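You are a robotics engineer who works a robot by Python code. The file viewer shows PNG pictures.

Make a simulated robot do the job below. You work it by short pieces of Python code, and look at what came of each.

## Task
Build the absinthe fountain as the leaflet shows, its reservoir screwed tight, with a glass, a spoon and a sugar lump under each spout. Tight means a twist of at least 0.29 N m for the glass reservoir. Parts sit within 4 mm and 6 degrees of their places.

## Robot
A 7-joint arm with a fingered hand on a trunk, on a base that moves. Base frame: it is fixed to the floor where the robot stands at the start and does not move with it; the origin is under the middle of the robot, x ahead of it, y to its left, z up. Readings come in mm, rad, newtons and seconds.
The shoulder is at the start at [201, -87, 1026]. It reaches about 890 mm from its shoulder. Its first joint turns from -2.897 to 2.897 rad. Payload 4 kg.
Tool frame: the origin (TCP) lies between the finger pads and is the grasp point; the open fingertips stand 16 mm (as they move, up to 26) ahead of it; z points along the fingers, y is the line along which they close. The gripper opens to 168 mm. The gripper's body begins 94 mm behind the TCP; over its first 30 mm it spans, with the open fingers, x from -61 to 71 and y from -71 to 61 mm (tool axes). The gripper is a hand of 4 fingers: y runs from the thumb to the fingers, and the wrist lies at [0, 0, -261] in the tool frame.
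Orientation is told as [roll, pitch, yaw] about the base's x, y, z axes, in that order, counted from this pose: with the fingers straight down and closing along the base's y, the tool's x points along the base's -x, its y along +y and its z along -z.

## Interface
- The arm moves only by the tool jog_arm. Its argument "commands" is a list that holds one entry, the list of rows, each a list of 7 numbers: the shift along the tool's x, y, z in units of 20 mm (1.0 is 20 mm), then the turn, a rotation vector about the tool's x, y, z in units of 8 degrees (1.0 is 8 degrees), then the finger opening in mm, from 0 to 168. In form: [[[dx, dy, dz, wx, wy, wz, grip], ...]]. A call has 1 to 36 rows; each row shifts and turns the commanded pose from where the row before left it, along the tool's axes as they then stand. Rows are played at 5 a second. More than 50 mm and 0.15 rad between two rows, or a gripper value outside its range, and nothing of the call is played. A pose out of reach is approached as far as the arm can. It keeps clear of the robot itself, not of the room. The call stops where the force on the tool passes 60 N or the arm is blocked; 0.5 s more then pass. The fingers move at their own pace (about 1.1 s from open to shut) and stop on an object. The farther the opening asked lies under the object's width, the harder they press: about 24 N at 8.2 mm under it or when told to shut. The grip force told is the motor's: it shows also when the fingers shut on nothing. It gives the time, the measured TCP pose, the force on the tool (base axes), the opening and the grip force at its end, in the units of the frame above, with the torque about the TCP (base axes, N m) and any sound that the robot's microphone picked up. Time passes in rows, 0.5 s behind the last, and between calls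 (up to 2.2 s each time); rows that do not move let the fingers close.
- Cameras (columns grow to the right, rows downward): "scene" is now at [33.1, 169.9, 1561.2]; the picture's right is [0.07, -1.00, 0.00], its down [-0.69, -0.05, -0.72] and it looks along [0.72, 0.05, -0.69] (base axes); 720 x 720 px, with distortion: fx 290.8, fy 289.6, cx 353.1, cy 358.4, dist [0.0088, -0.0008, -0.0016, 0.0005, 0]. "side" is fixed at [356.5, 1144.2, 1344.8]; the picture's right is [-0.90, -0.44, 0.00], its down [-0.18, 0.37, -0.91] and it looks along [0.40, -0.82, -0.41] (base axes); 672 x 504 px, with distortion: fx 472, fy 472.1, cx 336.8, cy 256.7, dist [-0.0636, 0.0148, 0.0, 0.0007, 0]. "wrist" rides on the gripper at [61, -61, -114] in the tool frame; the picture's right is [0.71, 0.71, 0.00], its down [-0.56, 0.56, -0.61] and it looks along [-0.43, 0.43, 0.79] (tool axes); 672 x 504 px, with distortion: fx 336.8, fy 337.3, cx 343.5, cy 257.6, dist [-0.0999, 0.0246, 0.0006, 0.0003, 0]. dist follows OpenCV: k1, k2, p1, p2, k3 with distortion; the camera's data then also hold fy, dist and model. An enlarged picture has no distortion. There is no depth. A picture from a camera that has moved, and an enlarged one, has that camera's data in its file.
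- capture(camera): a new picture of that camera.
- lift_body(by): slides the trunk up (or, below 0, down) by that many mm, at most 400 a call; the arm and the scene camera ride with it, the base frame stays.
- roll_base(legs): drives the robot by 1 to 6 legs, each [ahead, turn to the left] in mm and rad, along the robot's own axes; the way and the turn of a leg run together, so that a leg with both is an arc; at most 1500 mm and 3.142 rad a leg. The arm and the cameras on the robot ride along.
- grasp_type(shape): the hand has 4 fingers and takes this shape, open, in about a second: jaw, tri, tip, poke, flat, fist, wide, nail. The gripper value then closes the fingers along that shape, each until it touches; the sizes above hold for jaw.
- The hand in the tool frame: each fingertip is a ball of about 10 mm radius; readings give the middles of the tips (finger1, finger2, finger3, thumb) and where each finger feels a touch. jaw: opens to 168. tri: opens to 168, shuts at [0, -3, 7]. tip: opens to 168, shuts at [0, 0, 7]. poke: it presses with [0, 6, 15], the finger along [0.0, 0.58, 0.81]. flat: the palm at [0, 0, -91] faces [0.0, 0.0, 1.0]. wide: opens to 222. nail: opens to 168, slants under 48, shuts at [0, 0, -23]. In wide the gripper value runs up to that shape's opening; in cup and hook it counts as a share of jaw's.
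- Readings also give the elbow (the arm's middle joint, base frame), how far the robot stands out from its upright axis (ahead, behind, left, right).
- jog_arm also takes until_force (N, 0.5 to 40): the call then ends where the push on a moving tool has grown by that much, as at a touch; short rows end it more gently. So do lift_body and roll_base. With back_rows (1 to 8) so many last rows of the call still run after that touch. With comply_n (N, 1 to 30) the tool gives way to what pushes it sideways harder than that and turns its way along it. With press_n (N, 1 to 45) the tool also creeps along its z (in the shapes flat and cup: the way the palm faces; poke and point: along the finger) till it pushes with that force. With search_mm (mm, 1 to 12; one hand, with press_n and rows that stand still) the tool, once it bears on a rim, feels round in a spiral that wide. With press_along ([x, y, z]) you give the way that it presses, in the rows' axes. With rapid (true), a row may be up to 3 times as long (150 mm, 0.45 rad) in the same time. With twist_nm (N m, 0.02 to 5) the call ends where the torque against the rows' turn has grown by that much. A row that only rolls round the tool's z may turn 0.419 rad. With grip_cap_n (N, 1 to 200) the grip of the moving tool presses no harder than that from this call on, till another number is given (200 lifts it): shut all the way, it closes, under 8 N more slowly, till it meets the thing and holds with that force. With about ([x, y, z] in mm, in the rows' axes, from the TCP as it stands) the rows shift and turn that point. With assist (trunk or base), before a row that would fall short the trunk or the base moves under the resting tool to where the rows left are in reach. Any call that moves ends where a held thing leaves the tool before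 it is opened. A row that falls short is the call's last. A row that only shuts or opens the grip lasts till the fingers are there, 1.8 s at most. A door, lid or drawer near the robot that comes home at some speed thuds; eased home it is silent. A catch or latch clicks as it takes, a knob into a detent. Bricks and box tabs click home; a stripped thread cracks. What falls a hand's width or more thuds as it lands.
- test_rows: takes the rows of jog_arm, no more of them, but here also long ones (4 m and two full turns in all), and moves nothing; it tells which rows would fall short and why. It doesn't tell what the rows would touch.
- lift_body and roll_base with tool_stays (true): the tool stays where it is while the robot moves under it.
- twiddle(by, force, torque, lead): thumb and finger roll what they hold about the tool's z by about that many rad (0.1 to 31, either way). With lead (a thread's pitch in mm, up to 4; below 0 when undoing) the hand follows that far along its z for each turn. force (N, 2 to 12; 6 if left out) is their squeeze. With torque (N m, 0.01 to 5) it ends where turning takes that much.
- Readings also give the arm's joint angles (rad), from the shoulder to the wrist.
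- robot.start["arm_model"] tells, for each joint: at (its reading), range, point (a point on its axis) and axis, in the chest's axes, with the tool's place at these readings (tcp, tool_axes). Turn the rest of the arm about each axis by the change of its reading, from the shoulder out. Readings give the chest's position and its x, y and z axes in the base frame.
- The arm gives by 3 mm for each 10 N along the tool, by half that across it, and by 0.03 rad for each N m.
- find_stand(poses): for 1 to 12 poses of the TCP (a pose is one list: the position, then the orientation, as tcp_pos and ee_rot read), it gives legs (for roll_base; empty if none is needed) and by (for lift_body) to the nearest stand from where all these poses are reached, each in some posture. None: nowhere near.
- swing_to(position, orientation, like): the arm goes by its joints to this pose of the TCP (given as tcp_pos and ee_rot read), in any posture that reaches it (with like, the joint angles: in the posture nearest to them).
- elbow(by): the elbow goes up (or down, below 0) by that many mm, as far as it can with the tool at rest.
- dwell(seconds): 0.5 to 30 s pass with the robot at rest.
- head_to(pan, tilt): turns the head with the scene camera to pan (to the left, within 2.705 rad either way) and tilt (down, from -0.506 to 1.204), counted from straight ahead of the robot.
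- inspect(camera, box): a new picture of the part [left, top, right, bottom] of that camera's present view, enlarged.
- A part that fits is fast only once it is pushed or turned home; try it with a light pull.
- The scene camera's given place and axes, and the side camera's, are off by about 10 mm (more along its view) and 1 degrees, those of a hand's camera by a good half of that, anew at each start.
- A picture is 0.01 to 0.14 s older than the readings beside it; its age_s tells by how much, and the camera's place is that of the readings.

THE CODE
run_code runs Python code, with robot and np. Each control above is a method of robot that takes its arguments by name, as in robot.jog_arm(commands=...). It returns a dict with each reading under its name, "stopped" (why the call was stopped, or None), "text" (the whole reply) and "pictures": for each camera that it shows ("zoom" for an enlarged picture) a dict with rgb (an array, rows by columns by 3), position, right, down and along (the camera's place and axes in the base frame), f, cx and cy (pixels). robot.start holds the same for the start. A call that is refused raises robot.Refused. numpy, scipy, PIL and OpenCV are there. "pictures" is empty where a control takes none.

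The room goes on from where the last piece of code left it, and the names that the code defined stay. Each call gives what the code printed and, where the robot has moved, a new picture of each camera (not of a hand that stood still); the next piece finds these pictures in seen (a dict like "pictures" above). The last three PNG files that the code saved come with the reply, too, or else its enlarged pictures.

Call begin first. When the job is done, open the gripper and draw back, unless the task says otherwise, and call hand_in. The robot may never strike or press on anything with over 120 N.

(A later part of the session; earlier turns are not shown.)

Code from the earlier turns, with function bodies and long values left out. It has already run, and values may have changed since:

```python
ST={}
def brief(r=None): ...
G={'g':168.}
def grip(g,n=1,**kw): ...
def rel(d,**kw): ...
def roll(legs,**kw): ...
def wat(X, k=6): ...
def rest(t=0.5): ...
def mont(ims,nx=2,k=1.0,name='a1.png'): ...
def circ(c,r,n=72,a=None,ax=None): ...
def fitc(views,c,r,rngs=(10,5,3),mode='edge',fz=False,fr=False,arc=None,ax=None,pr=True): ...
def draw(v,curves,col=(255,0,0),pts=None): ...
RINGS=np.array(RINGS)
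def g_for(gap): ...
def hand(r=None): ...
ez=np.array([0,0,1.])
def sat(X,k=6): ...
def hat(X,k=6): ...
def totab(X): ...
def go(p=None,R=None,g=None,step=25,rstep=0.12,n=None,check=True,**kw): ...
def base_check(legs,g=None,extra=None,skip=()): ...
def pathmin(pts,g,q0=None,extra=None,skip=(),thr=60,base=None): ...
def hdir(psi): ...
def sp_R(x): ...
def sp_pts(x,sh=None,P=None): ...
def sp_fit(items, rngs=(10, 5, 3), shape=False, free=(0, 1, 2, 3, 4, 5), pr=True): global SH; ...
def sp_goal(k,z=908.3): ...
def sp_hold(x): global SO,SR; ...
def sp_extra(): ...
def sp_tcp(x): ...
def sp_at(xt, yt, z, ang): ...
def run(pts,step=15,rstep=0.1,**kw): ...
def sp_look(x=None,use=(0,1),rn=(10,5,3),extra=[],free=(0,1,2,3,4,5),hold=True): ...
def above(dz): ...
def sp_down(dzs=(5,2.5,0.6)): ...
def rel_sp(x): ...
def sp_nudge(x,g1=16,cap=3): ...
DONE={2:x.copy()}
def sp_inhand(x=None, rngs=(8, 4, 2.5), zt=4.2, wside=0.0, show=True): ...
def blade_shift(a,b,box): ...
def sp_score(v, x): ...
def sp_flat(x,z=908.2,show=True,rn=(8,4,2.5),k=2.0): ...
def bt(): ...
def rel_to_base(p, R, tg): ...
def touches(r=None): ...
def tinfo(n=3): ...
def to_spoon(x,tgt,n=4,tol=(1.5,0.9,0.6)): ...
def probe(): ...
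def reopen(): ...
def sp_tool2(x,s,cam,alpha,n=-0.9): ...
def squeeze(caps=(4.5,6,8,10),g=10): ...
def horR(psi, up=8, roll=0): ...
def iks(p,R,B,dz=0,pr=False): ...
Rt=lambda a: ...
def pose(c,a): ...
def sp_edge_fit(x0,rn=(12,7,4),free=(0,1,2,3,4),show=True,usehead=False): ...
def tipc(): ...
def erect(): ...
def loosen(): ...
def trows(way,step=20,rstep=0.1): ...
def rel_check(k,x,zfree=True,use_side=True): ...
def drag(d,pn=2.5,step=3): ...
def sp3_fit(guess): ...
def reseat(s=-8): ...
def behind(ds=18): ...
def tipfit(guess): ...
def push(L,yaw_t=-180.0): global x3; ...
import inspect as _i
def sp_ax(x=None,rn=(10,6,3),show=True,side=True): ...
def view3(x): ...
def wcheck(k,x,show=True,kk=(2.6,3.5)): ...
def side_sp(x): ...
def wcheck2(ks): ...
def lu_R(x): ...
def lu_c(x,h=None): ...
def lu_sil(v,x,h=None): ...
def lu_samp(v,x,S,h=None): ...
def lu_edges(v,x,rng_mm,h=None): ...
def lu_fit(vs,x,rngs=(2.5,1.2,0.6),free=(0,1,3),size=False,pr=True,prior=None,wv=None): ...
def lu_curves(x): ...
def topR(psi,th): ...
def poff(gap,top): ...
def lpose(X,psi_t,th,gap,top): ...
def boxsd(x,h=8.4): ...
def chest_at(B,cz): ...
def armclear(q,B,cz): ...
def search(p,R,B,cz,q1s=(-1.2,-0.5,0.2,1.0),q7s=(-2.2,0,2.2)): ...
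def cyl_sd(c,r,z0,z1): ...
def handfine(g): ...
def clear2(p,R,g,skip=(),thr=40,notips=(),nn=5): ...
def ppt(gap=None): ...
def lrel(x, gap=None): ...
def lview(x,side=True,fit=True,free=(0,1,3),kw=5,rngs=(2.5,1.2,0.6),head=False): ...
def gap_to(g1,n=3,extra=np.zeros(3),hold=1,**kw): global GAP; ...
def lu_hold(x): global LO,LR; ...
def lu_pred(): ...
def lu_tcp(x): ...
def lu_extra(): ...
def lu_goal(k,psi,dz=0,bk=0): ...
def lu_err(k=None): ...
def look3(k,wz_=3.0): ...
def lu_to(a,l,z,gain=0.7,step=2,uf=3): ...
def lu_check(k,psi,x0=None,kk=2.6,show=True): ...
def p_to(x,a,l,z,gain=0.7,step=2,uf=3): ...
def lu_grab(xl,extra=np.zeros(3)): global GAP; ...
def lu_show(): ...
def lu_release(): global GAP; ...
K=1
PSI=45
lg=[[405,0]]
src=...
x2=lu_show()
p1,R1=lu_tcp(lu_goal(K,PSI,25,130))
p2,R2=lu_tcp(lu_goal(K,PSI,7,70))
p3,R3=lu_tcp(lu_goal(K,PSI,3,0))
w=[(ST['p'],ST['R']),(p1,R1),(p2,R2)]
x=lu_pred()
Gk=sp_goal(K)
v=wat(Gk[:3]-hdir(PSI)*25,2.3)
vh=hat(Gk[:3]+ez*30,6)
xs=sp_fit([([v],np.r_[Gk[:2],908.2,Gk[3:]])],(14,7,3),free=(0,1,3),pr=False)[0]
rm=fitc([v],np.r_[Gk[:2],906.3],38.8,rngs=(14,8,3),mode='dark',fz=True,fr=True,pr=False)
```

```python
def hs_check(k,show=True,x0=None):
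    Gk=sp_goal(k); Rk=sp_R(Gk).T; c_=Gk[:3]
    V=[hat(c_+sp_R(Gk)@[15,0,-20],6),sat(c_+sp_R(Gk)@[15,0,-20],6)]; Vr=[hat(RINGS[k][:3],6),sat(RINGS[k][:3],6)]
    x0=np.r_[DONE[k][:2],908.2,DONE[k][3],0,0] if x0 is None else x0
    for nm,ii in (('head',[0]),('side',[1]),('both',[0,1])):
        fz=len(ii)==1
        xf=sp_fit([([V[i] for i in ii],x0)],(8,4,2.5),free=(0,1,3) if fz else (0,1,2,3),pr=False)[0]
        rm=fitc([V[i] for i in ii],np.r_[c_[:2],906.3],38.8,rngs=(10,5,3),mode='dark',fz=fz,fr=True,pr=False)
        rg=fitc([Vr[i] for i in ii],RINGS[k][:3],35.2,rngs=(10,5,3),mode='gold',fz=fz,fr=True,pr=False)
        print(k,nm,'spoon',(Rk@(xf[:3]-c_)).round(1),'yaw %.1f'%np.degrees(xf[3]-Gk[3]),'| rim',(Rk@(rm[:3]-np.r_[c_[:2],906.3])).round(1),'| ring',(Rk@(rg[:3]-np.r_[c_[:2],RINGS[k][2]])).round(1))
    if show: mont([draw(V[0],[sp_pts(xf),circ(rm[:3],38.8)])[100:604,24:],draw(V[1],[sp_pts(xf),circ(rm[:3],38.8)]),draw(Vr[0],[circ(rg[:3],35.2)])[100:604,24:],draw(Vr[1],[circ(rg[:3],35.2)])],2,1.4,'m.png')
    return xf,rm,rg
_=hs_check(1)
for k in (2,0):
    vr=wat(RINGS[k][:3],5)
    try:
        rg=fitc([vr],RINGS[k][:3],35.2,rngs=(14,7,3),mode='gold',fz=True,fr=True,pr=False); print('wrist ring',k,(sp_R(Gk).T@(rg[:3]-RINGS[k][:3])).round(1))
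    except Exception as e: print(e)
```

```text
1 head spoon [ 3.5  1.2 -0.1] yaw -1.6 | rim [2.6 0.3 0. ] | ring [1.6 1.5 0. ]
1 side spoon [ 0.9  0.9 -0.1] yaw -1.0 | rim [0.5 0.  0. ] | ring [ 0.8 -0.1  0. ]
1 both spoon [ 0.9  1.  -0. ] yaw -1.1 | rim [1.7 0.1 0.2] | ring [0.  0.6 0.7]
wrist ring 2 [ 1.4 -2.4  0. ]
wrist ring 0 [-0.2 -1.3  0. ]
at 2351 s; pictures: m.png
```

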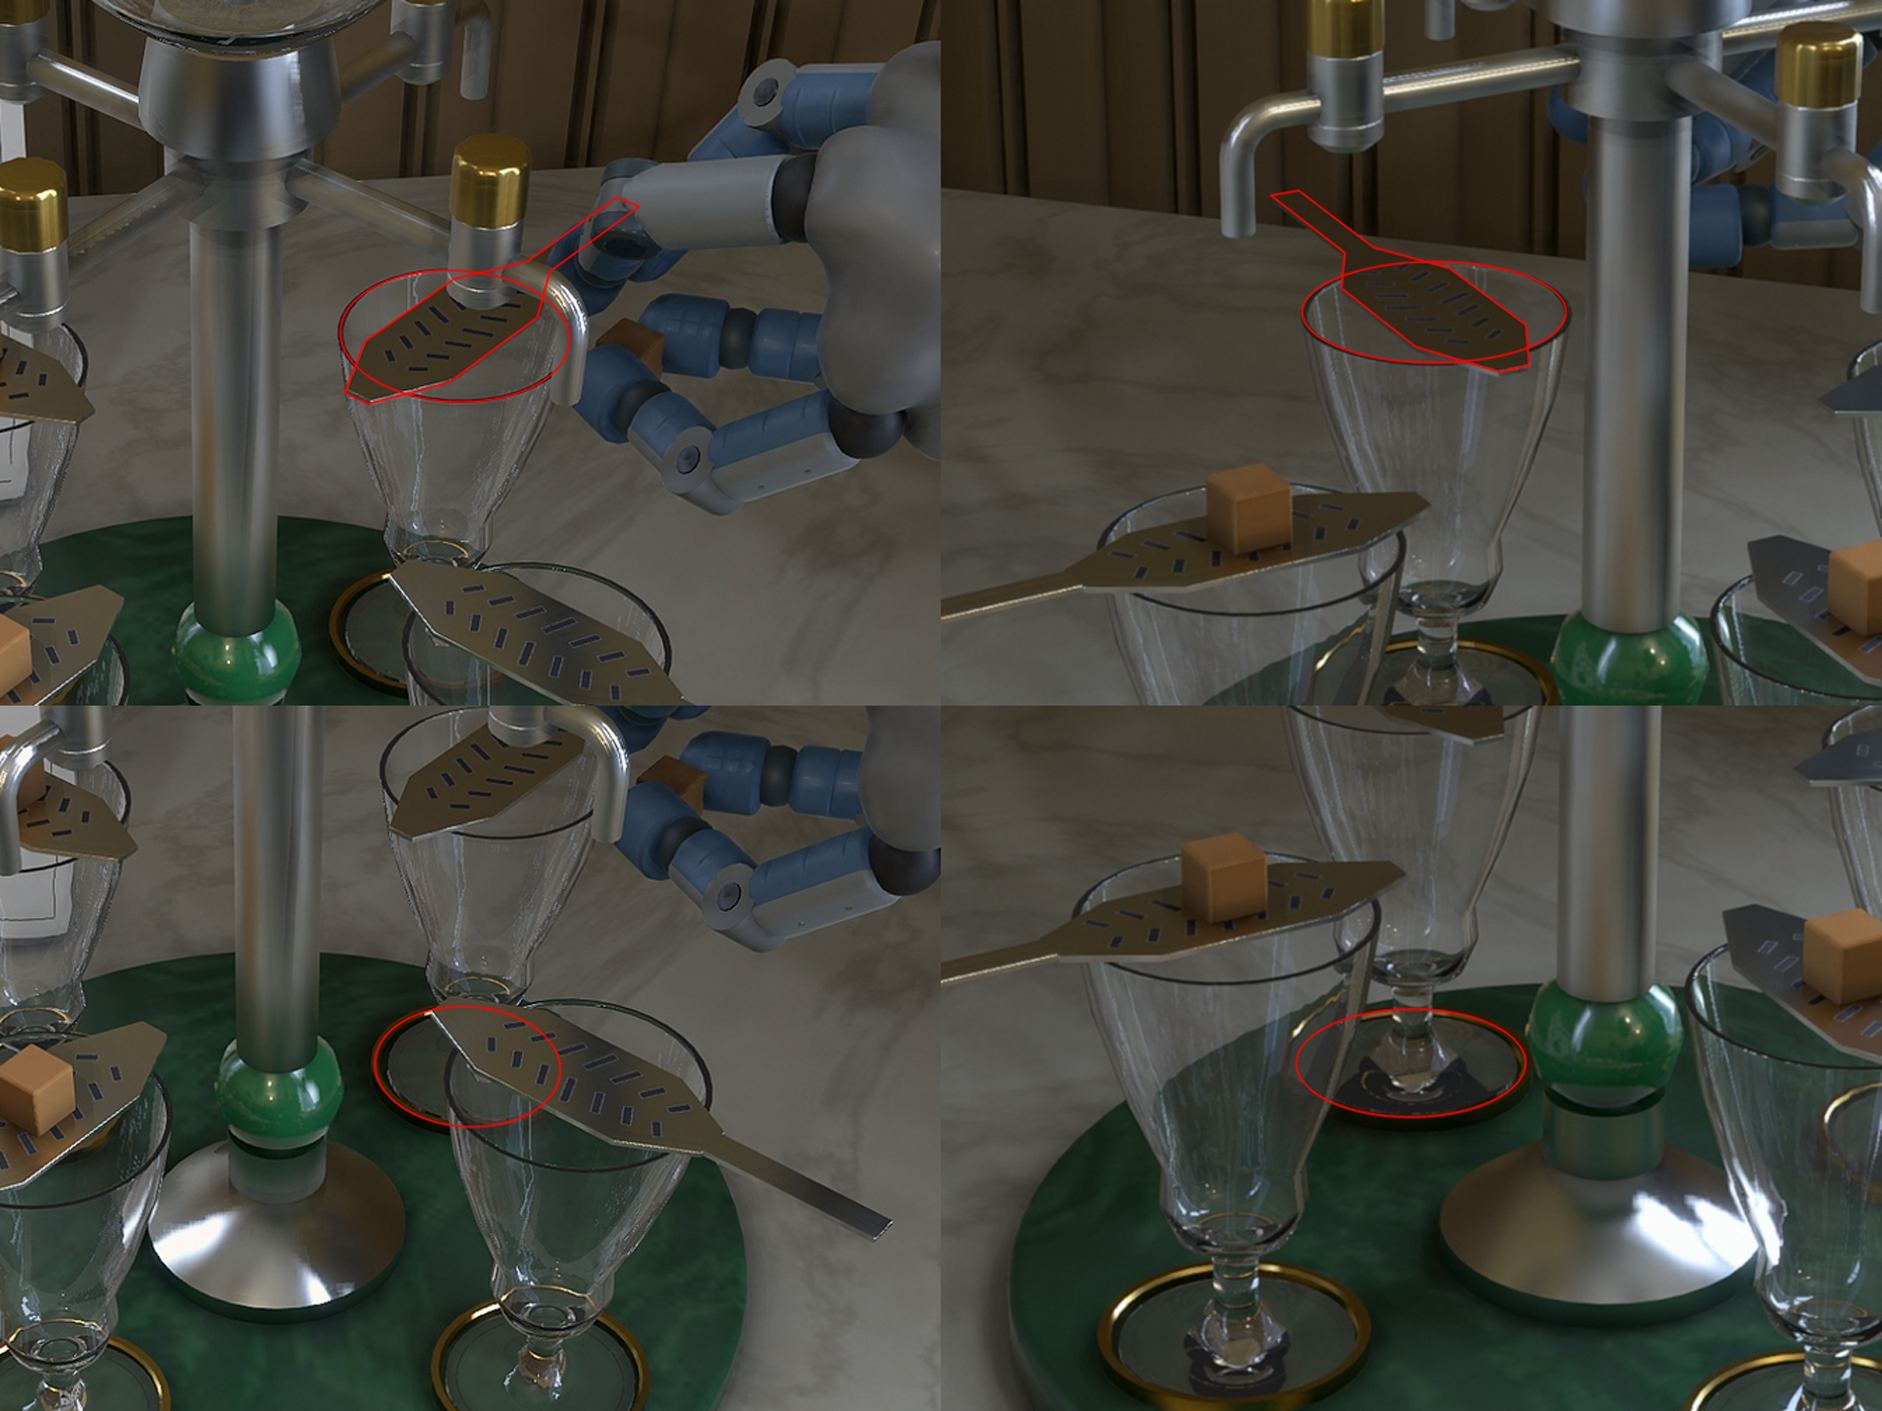

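```python
p_,R_=lu_tcp(lu_goal(K,PSI,4.5,50)); go(p_-hdir(PSI+90)*1.8,R_,step=4); rest(0.5); print(lu_err())
r=lu_to(-20,-1.8,3.5,step=3)
if not r['stopped']: r=lu_to(-1.5,-1.8,3.2)
_=look3(K)
```

```text
[-49.3  -1.9   6.2   0.2  -0.1   0.1]
[-21.8  -2.4   2.5   0.2  -0.1   0.1] F [ 0.4  0.6 -0.2] [False, True, True, False]
[-1.3 -1.6  1.3  0.2 -0.1  0.1] F [ 0.2 -0.4 -1.1] [False, True, True, False]
at 2360 s; pictures: scene, wrist, side, m.png
```

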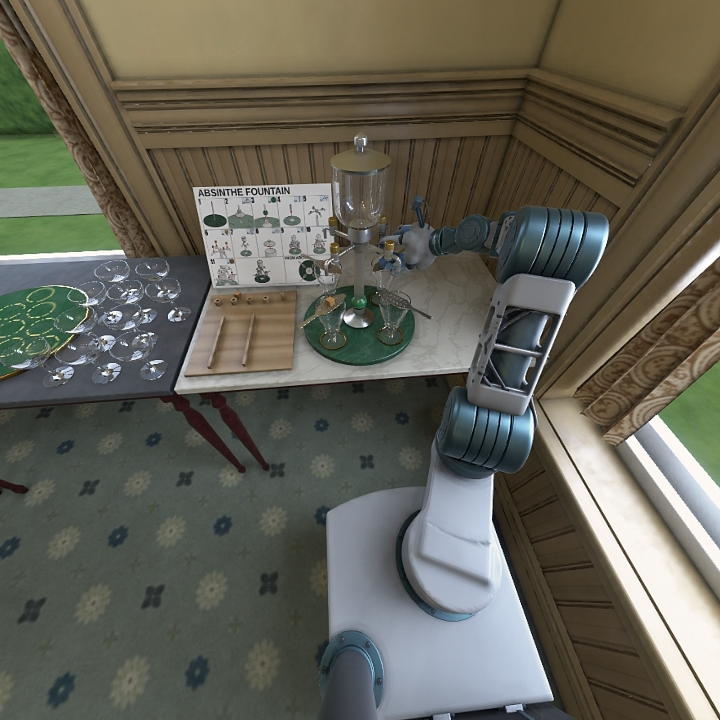

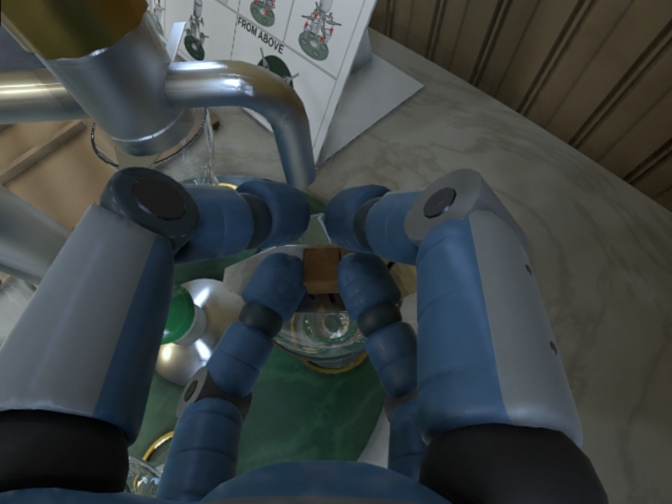

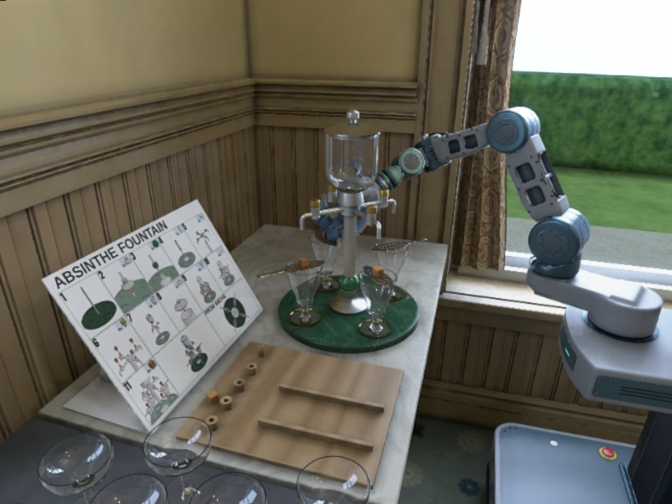

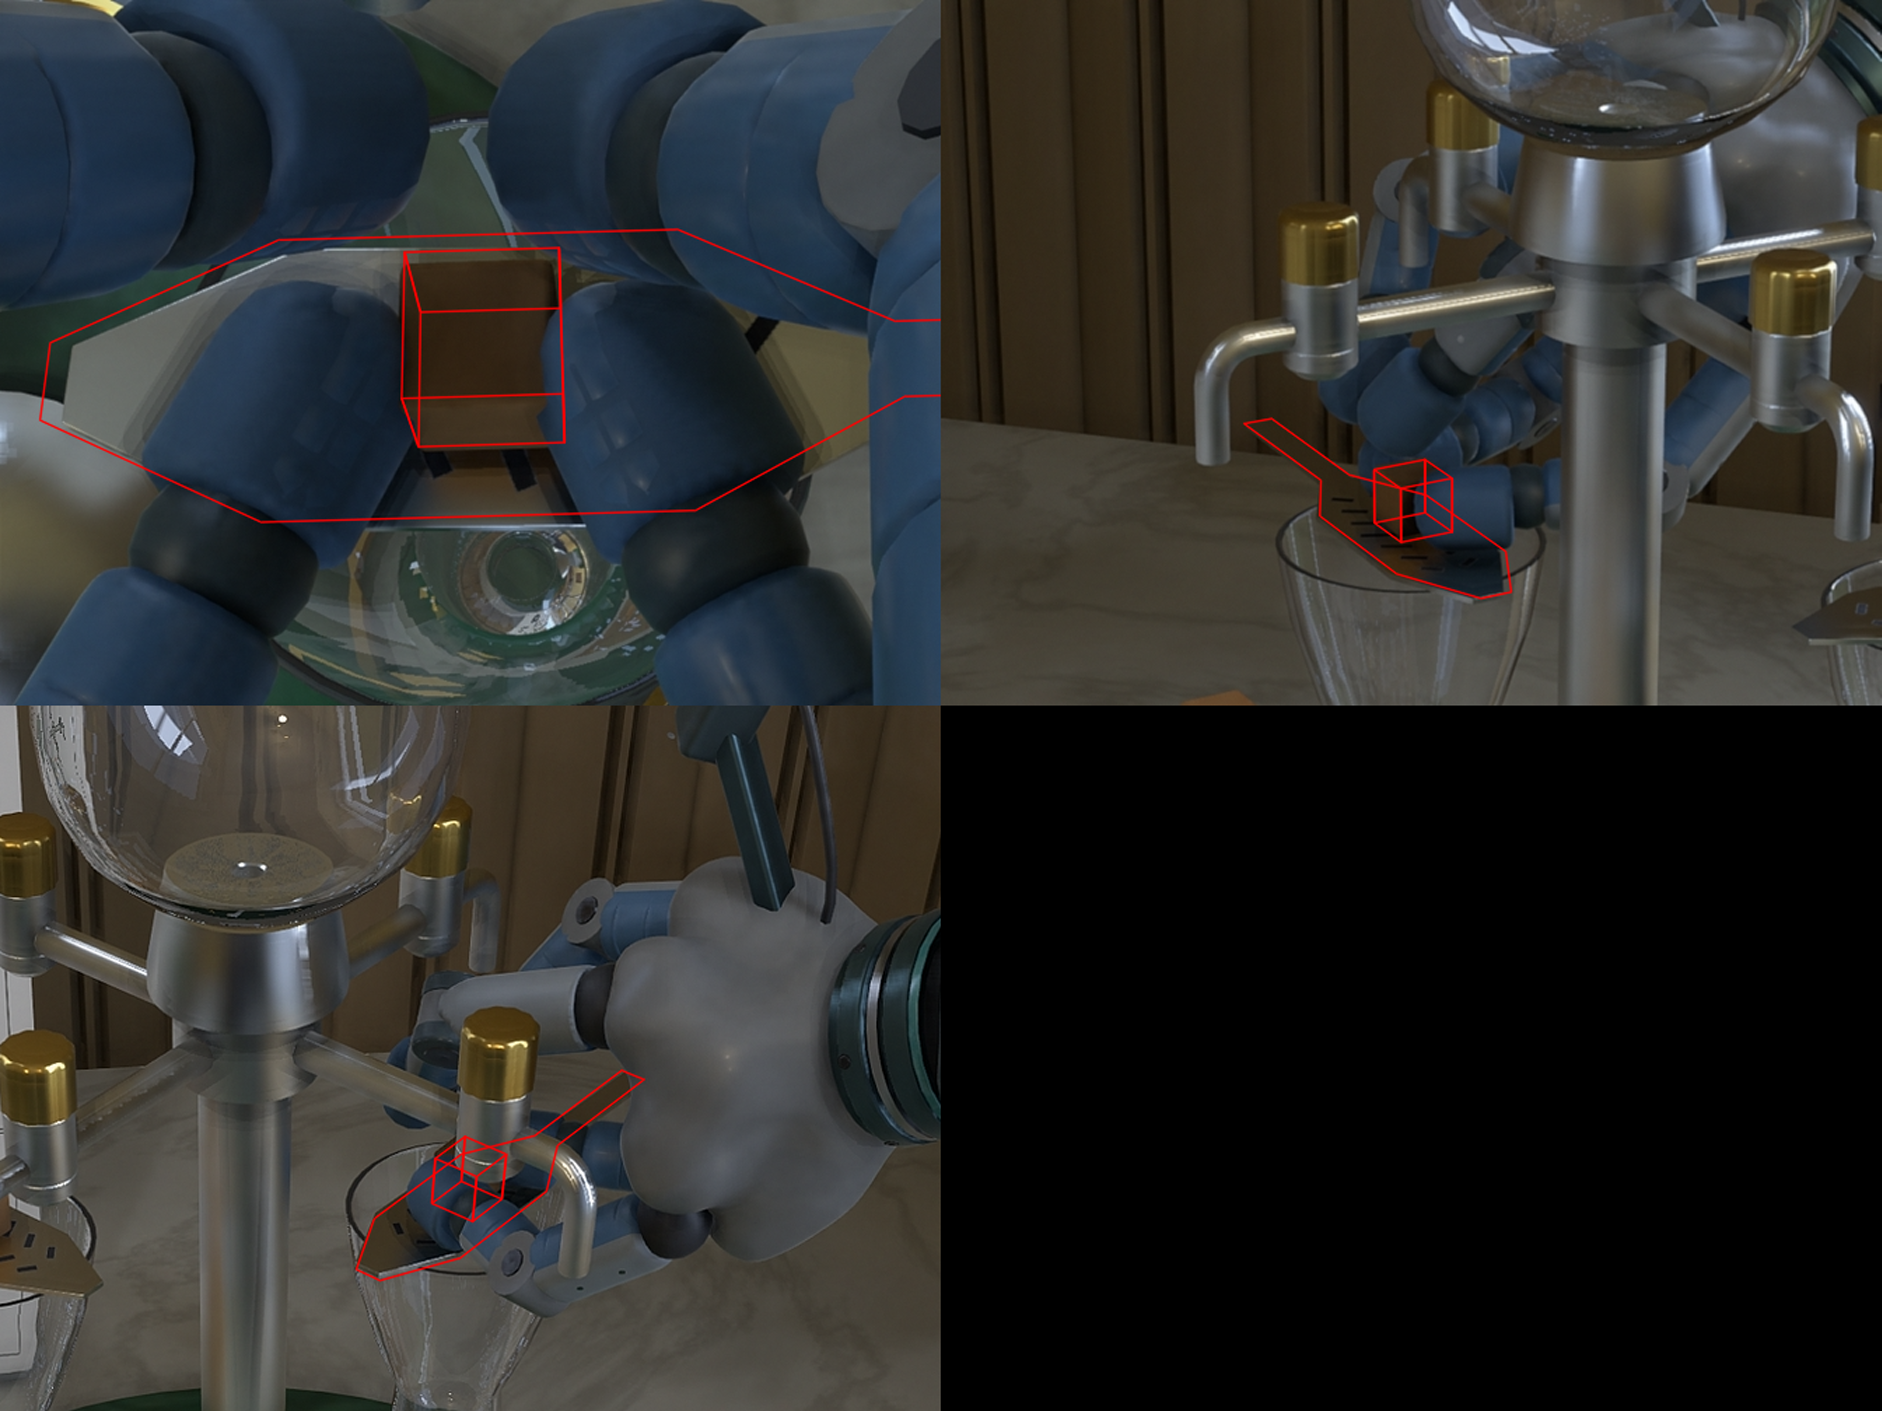

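```python
rel(-ez*0.9,step=1,check=False); rest(0.5); print(lu_err(),ppt(15)[2],ST['force'],touches())
grip(G['g'],3,grip_cap_n=1.5); hand()
xr=lu_release()
```

```text
[-1.4 -1.6  1.3  0.2 -0.1  0.1] 921.1346677791599 [0.2, 0.1, 0.2] [None, [-4.7, 16.3, 5.8], [-16.4, 5.4, 6.1], None]
w 23.3 gf 0.2 tips [[22.0, 0.6, 7.0], [0.1, 23.4, 7.0], [-22.8, 0.6, 7.1], [-0.9, -22.1, 6.8]] touch ['touch: [-, [-5.2, 18.3, 7.1], [-17.9, 5.6, 6.6], -]']
w 33.3 gf 0.1 tips [[25.9, -0.6, 6.4], [0.6, 26.0, 6.1], [-25.4, -0.4, 5.9], [-1.2, -25.8, 7.7]] touch []
w 37.1 gf 0.0 tips [[29.0, 0.2, 6.6], [-0.2, 28.0, 7.2], [-27.9, 0.1, 6.7], [-0.5, -28.4, 6.0]] touch []
923.4172952313265 [-0.4, -0.4, 0.0]
lump tab [ 80.07 -85.97 916.55] ang [42.8  0.   0. ] h 8.45 n [47] med 0.38
rest -4.167944084089953 -2.408571364903873 -2.1780471911914603 pinch-lump [-0.61  0.09  6.87  0.18]
at 2364 s; pictures: scene, wrist, side, m.png
```

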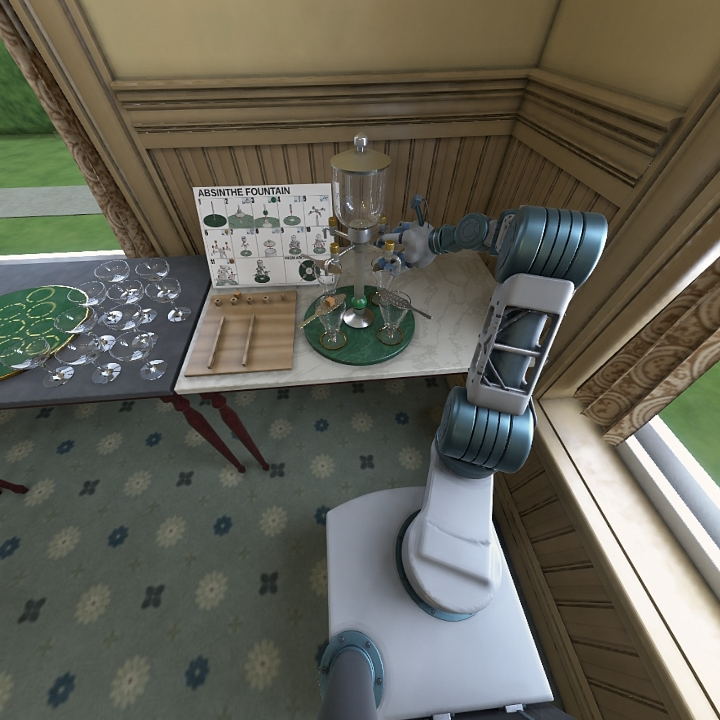

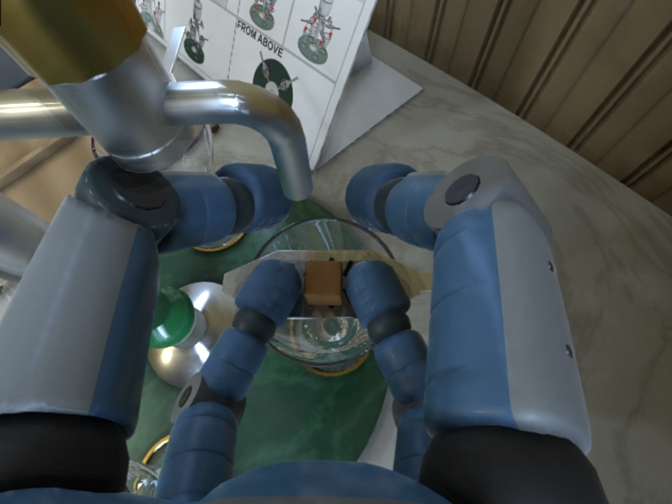

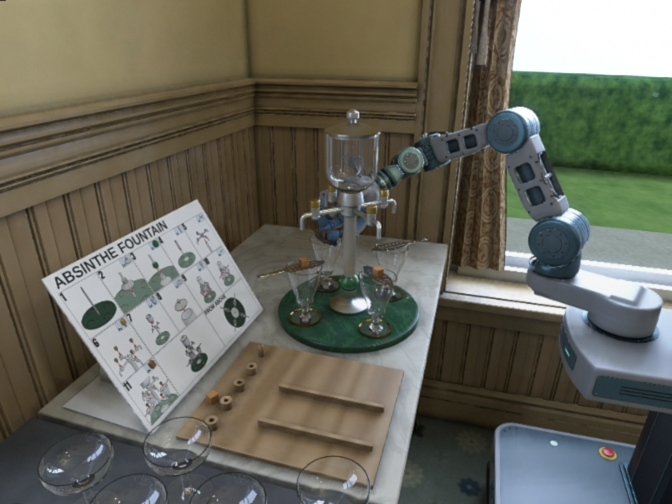

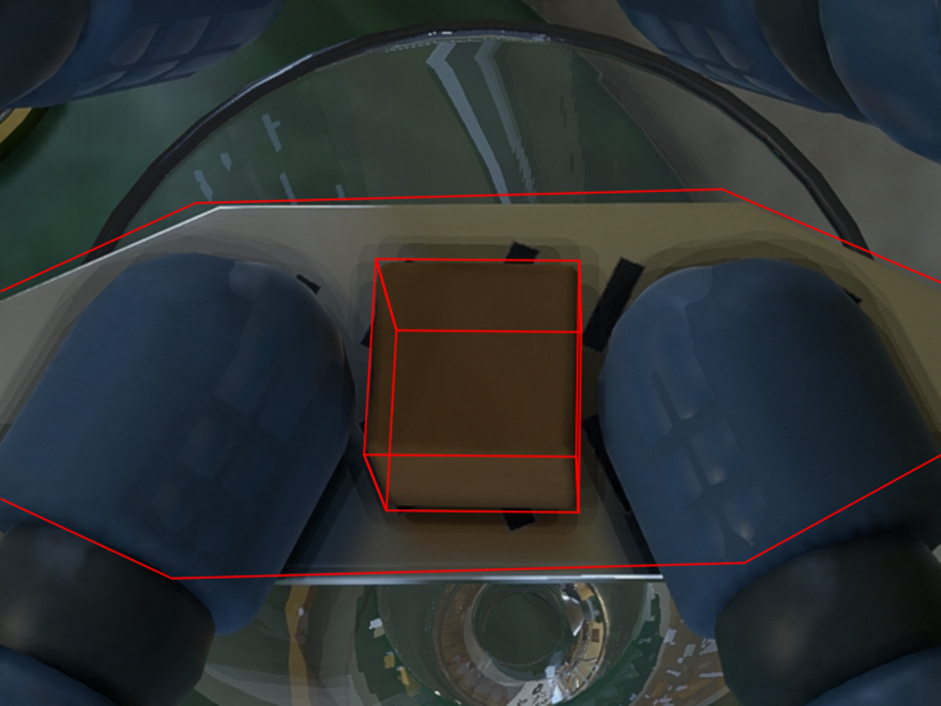

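```python
print(clear2(ST['p'],ST['R'],G['g'],thr=12))
p_to(xr,0,0,4.8,step=1,gain=0.8)
gap_to(18,2,grip_cap_n=2.5,hold=1); rest(0.5); print(lrel(xr))
gap_to(14.5,2,hold=2); rest(0.5); hand(); GAP=15
xl=lu_fit([wat(xr[:3],5)],xr); print('at touch',lrel(xl))
grip(g_for(14)-4,4,grip_cap_n=2.5); hand()
y=xl.copy(); y[2]+=0.6; y=lu_fit([wat(y[:3],5)],y,rngs=(2,1,0.5)); lu_hold(y); print(lu_err())
_=look3(K)
```

```text
[(1.4, 'taps', 'k3'), (2.3, 'spider', 'k3'), (4.2, 'S1', 't1'), (6.1, 'G1', 't1')]
[0.69 1.68 4.87 0.18] [-1.6, -0.2, -0.1] [False, False, False, False]
[ 0.3  -0.16  4.58  0.18]
w 31.2 gf 2.5 tips [[21.8, 0.2, 5.9], [0.4, 23.5, 6.0], [-22.6, -0.5, 6.3], [0.2, -22.9, 4.6]] touch ['touch: [-, [-6.4, 17.1, 6.1], [-16.6, 5.5, 6.8], -]']
lump tab [ 80.08 -86.98 916.55] ang [42.7  0.   0. ] h 8.45 n [22] med 0.37
at touch [0.7  0.45 4.78 0.32]
w 31.2 gf 2.3 tips [[21.8, 0.2, 5.9], [0.4, 23.5, 6.0], [-22.6, -0.5, 6.3], [0.2, -22.9, 4.6]] touch ['touch: [-, [-6.2, 18.9, 6.3], [-17.2, 5.6, 6.1], -]']
lump tab [ 79.94 -87.22 917.15] ang [43.2  0.   0. ] h 8.45 n [23] med 0.34
[-5.1 -3.2  0.6 -1.8 -0.   0. ]
at 2376 s; pictures: scene, wrist, side, m.png
```

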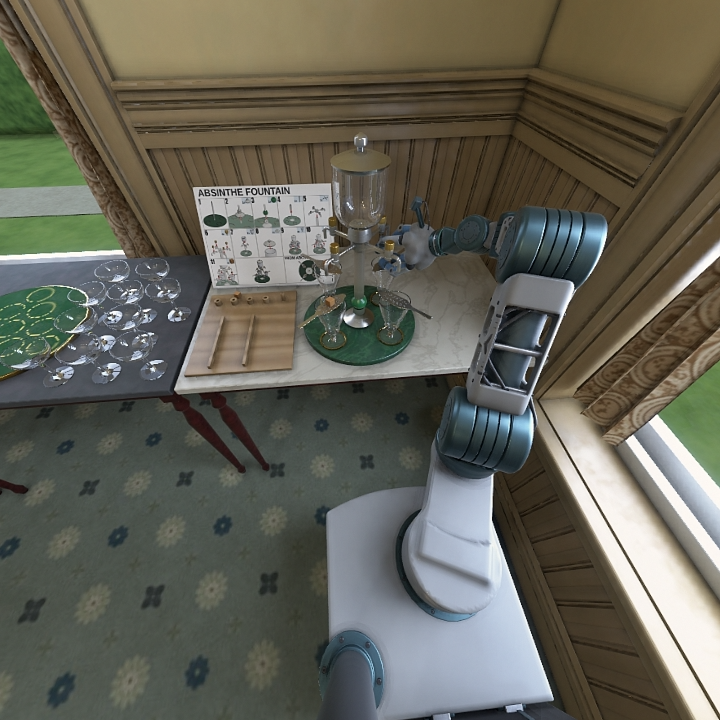

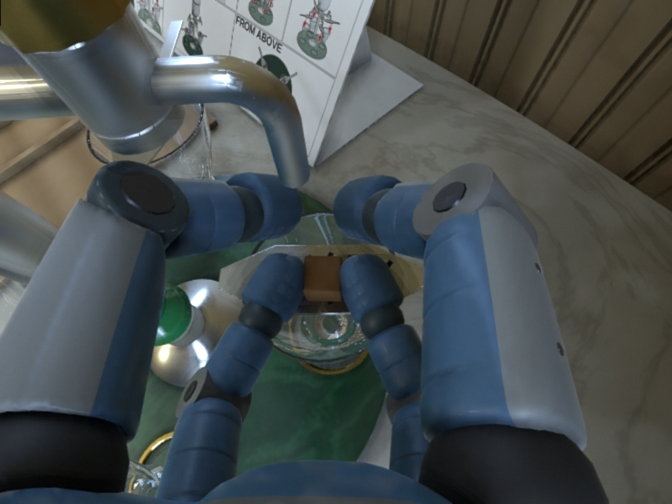

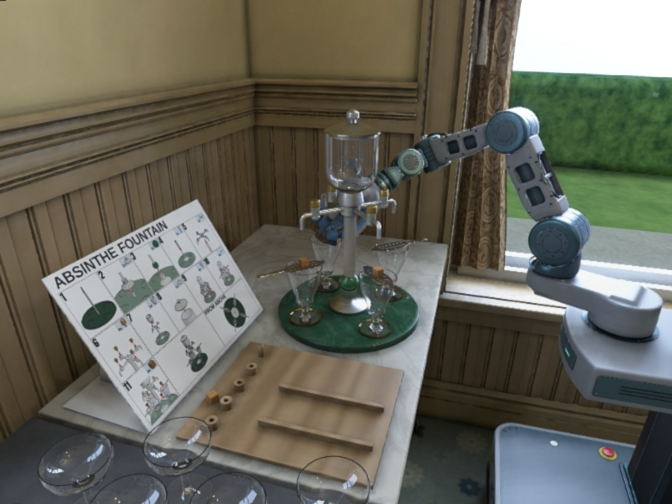

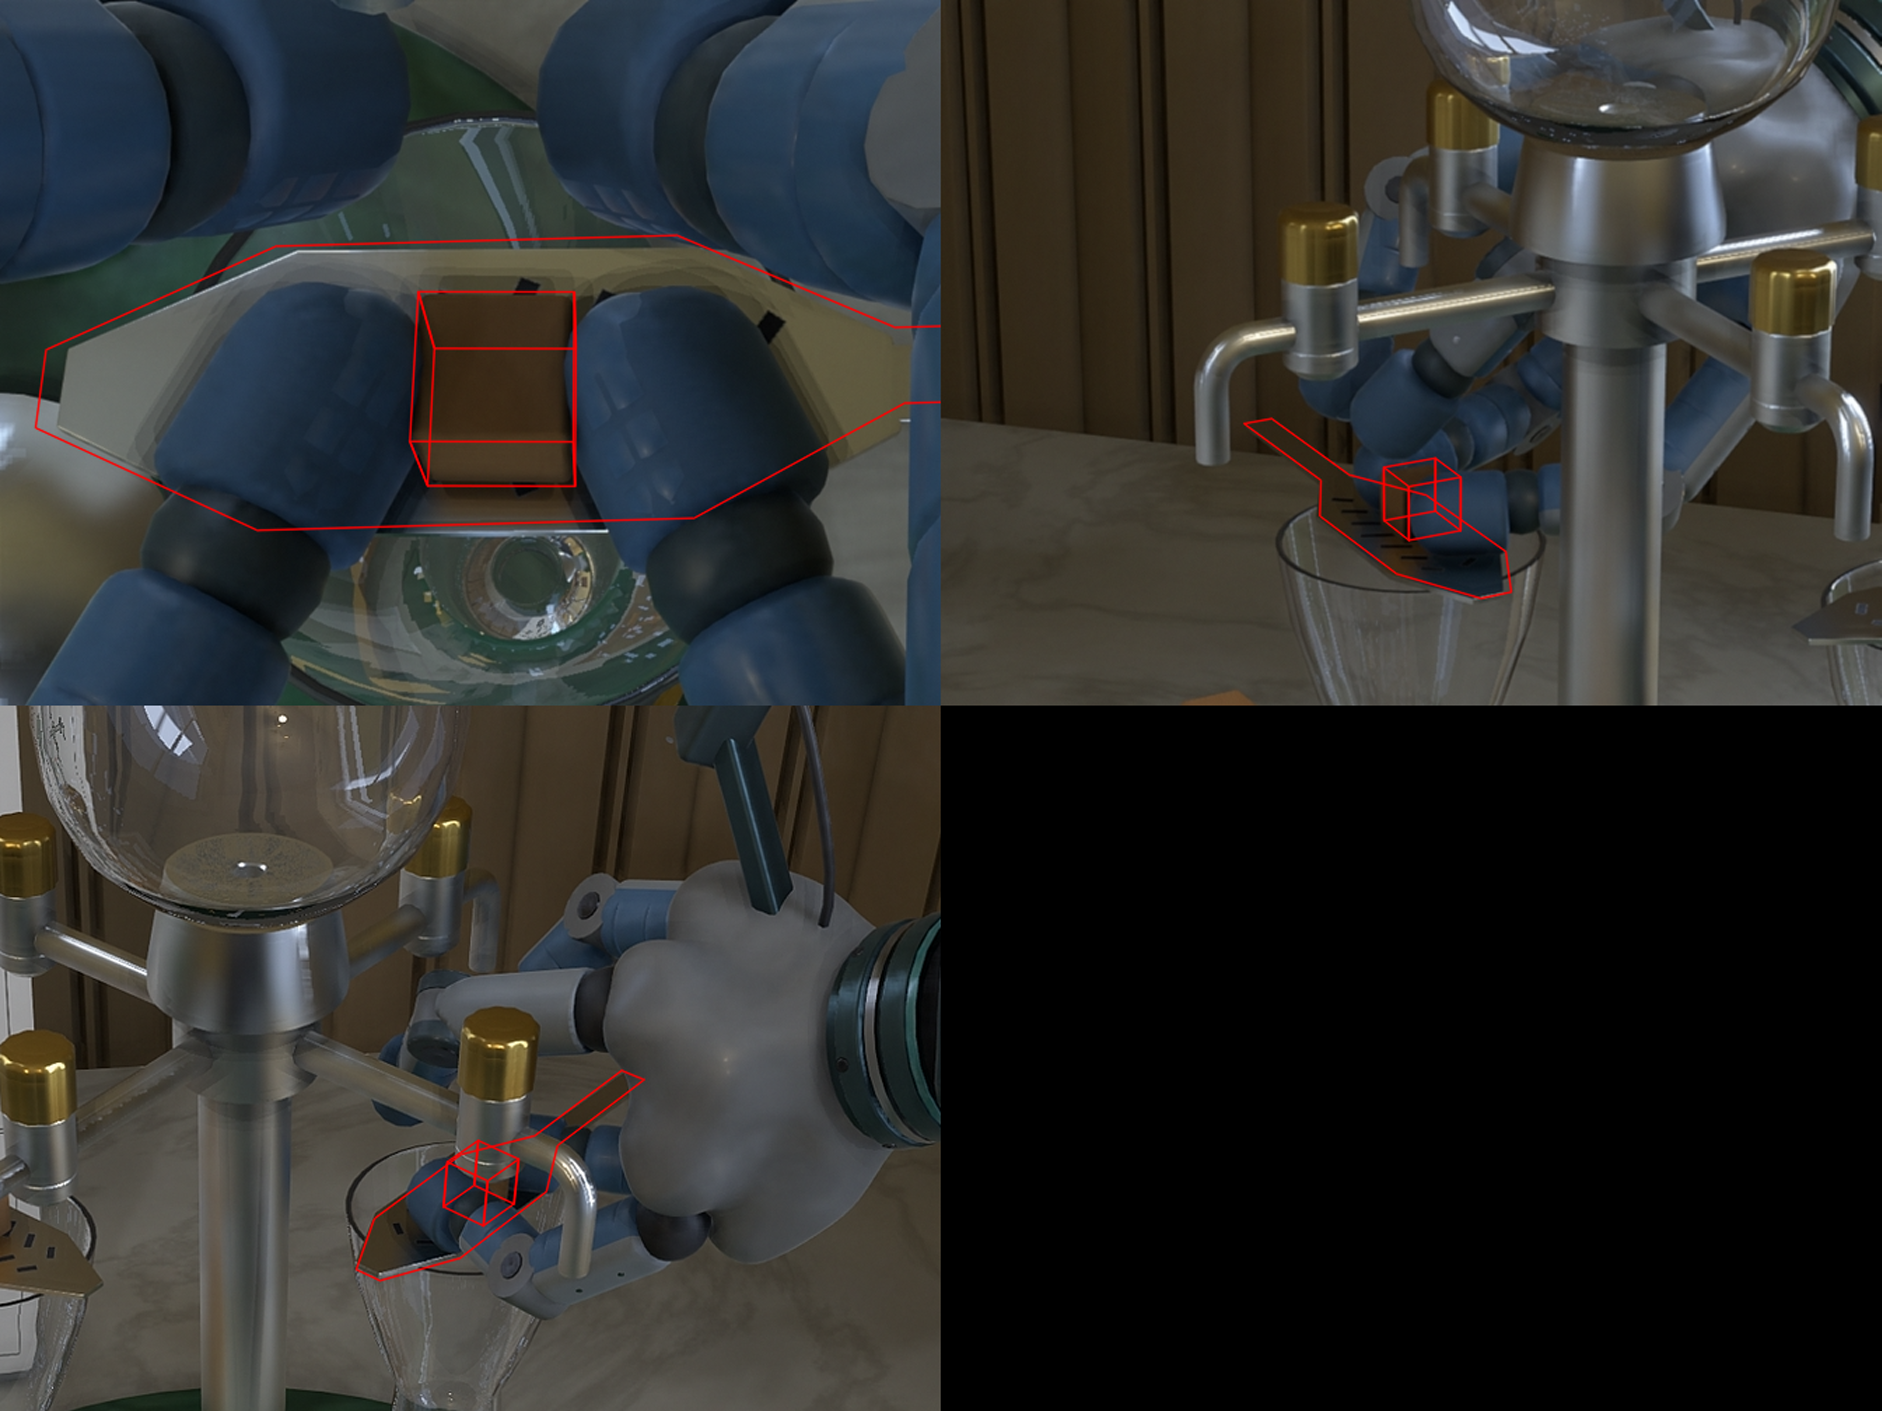

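```python
rel(ez*1.3,step=1,check=False)
lu_to(-1.8,-1.7,1.6,gain=0.8,step=1)
e=lu_err()
if abs(e[0]+1.8)>0.8 or abs(e[1]+1.7)>0.8: lu_to(-1.8,-1.7,1.4,gain=0.7,step=1)
lu_to(-1.8,-1.7,0.3,gain=0.8,step=0.7); print(ppt(15)[2])
_=look3(K)
```

```text
[-2.  -1.2  3.4 -1.8 -0.   0. ] F [-0.9  0.   0.7] [False, True, True, False]
[-2.8 -2.   0.3 -1.8 -0.   0. ] F [0.7 0.8 0. ] [False, True, True, False]
921.03466777916
at 2383 s; pictures: scene, wrist, side, m.png
```

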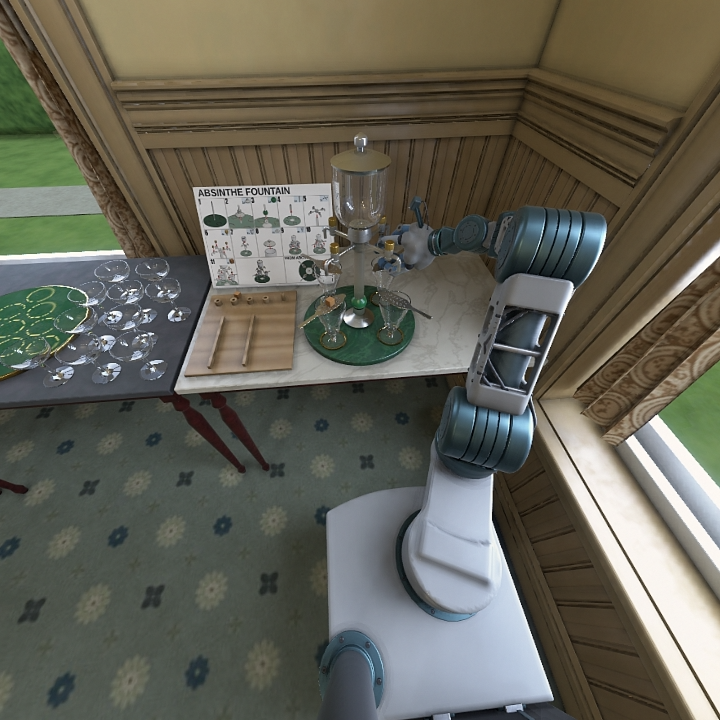

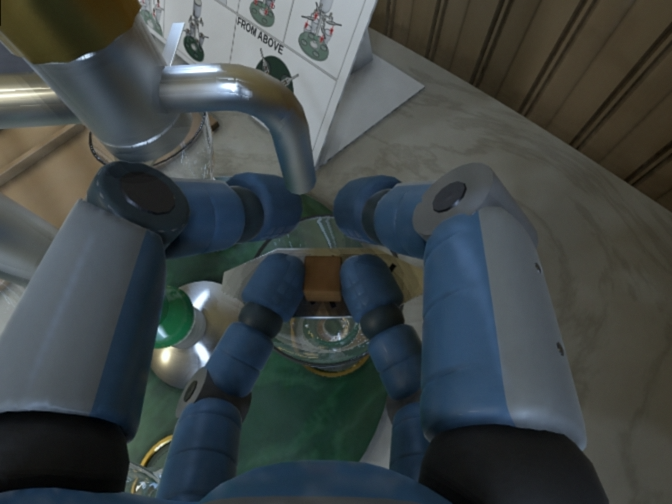

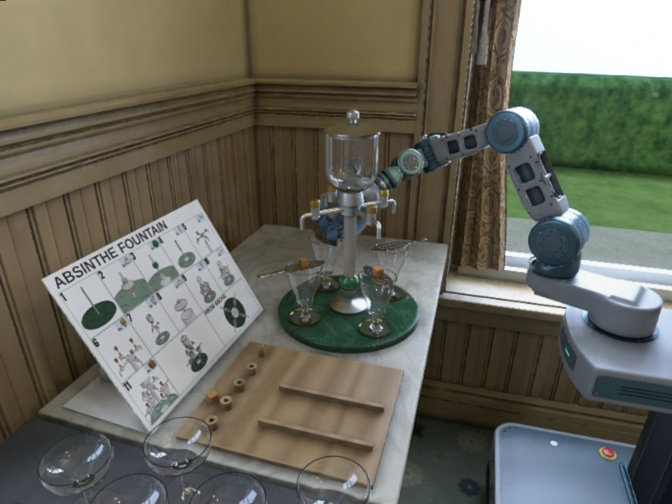

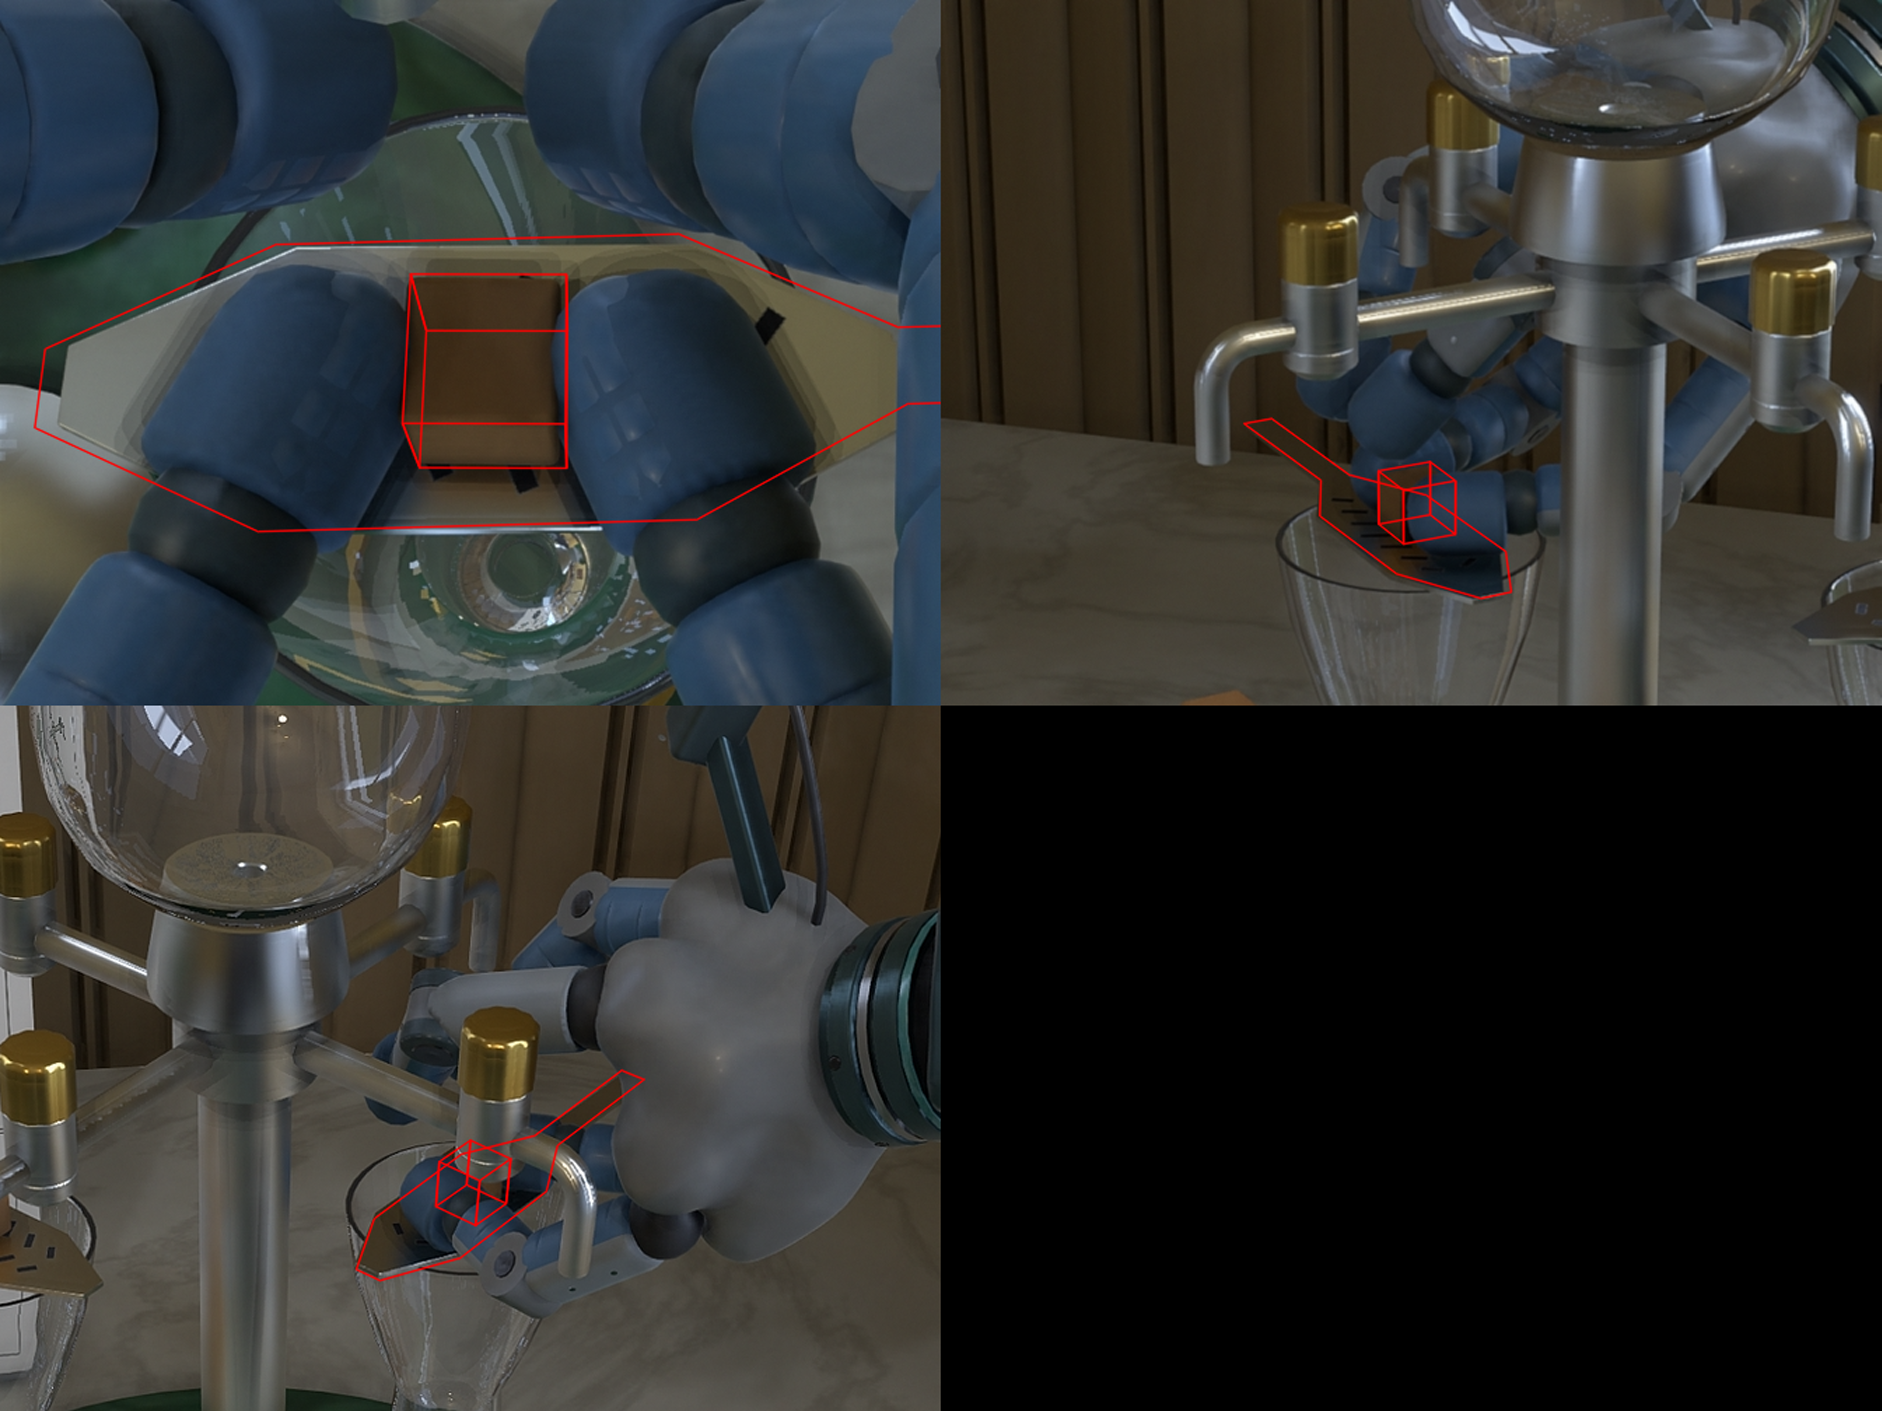

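```python
rel(hdir(PSI)*1.4+ez*0.3,step=0.7,check=False); rest(0.5); print(lu_err())
grip(G['g'],3,grip_cap_n=1.5); hand()
xr=lu_release()
```

```text
[-0.5 -1.7  0.5 -1.8 -0.   0. ]
w 31.9 gf 1.9 tips [[22.9, -0.8, 5.8], [0.0, 23.9, 5.2], [-22.6, -0.5, 6.3], [0.2, -22.9, 4.6]] touch ['touch: [-, [-5.7, 18.0, 6.6], [-18.5, 6.2, 6.1], -]']
w 33.8 gf 0.1 tips [[25.0, -0.7, 6.9], [0.4, 25.7, 5.8], [-26.1, -0.2, 6.7], [-0.3, -25.6, 7.2]] touch []
w 38.1 gf 0.1 tips [[27.8, 0.2, 6.6], [0.6, 27.4, 7.6], [-28.0, 0.2, 6.8], [0.5, -28.4, 7.1]] touch []
919.7172952313265 [-0.5, 0.2, 0.0]
lump tab [ 81.7  -82.67 916.55] ang [42.9  0.   0. ] h 8.45 n [45] med 0.43
rest -0.6865830197166358 -1.2231563272121342 -2.1319382173399646 pinch-lump [1.77 0.01 3.17 0.13]
at 2389 s; pictures: scene, wrist, side, m.png
```

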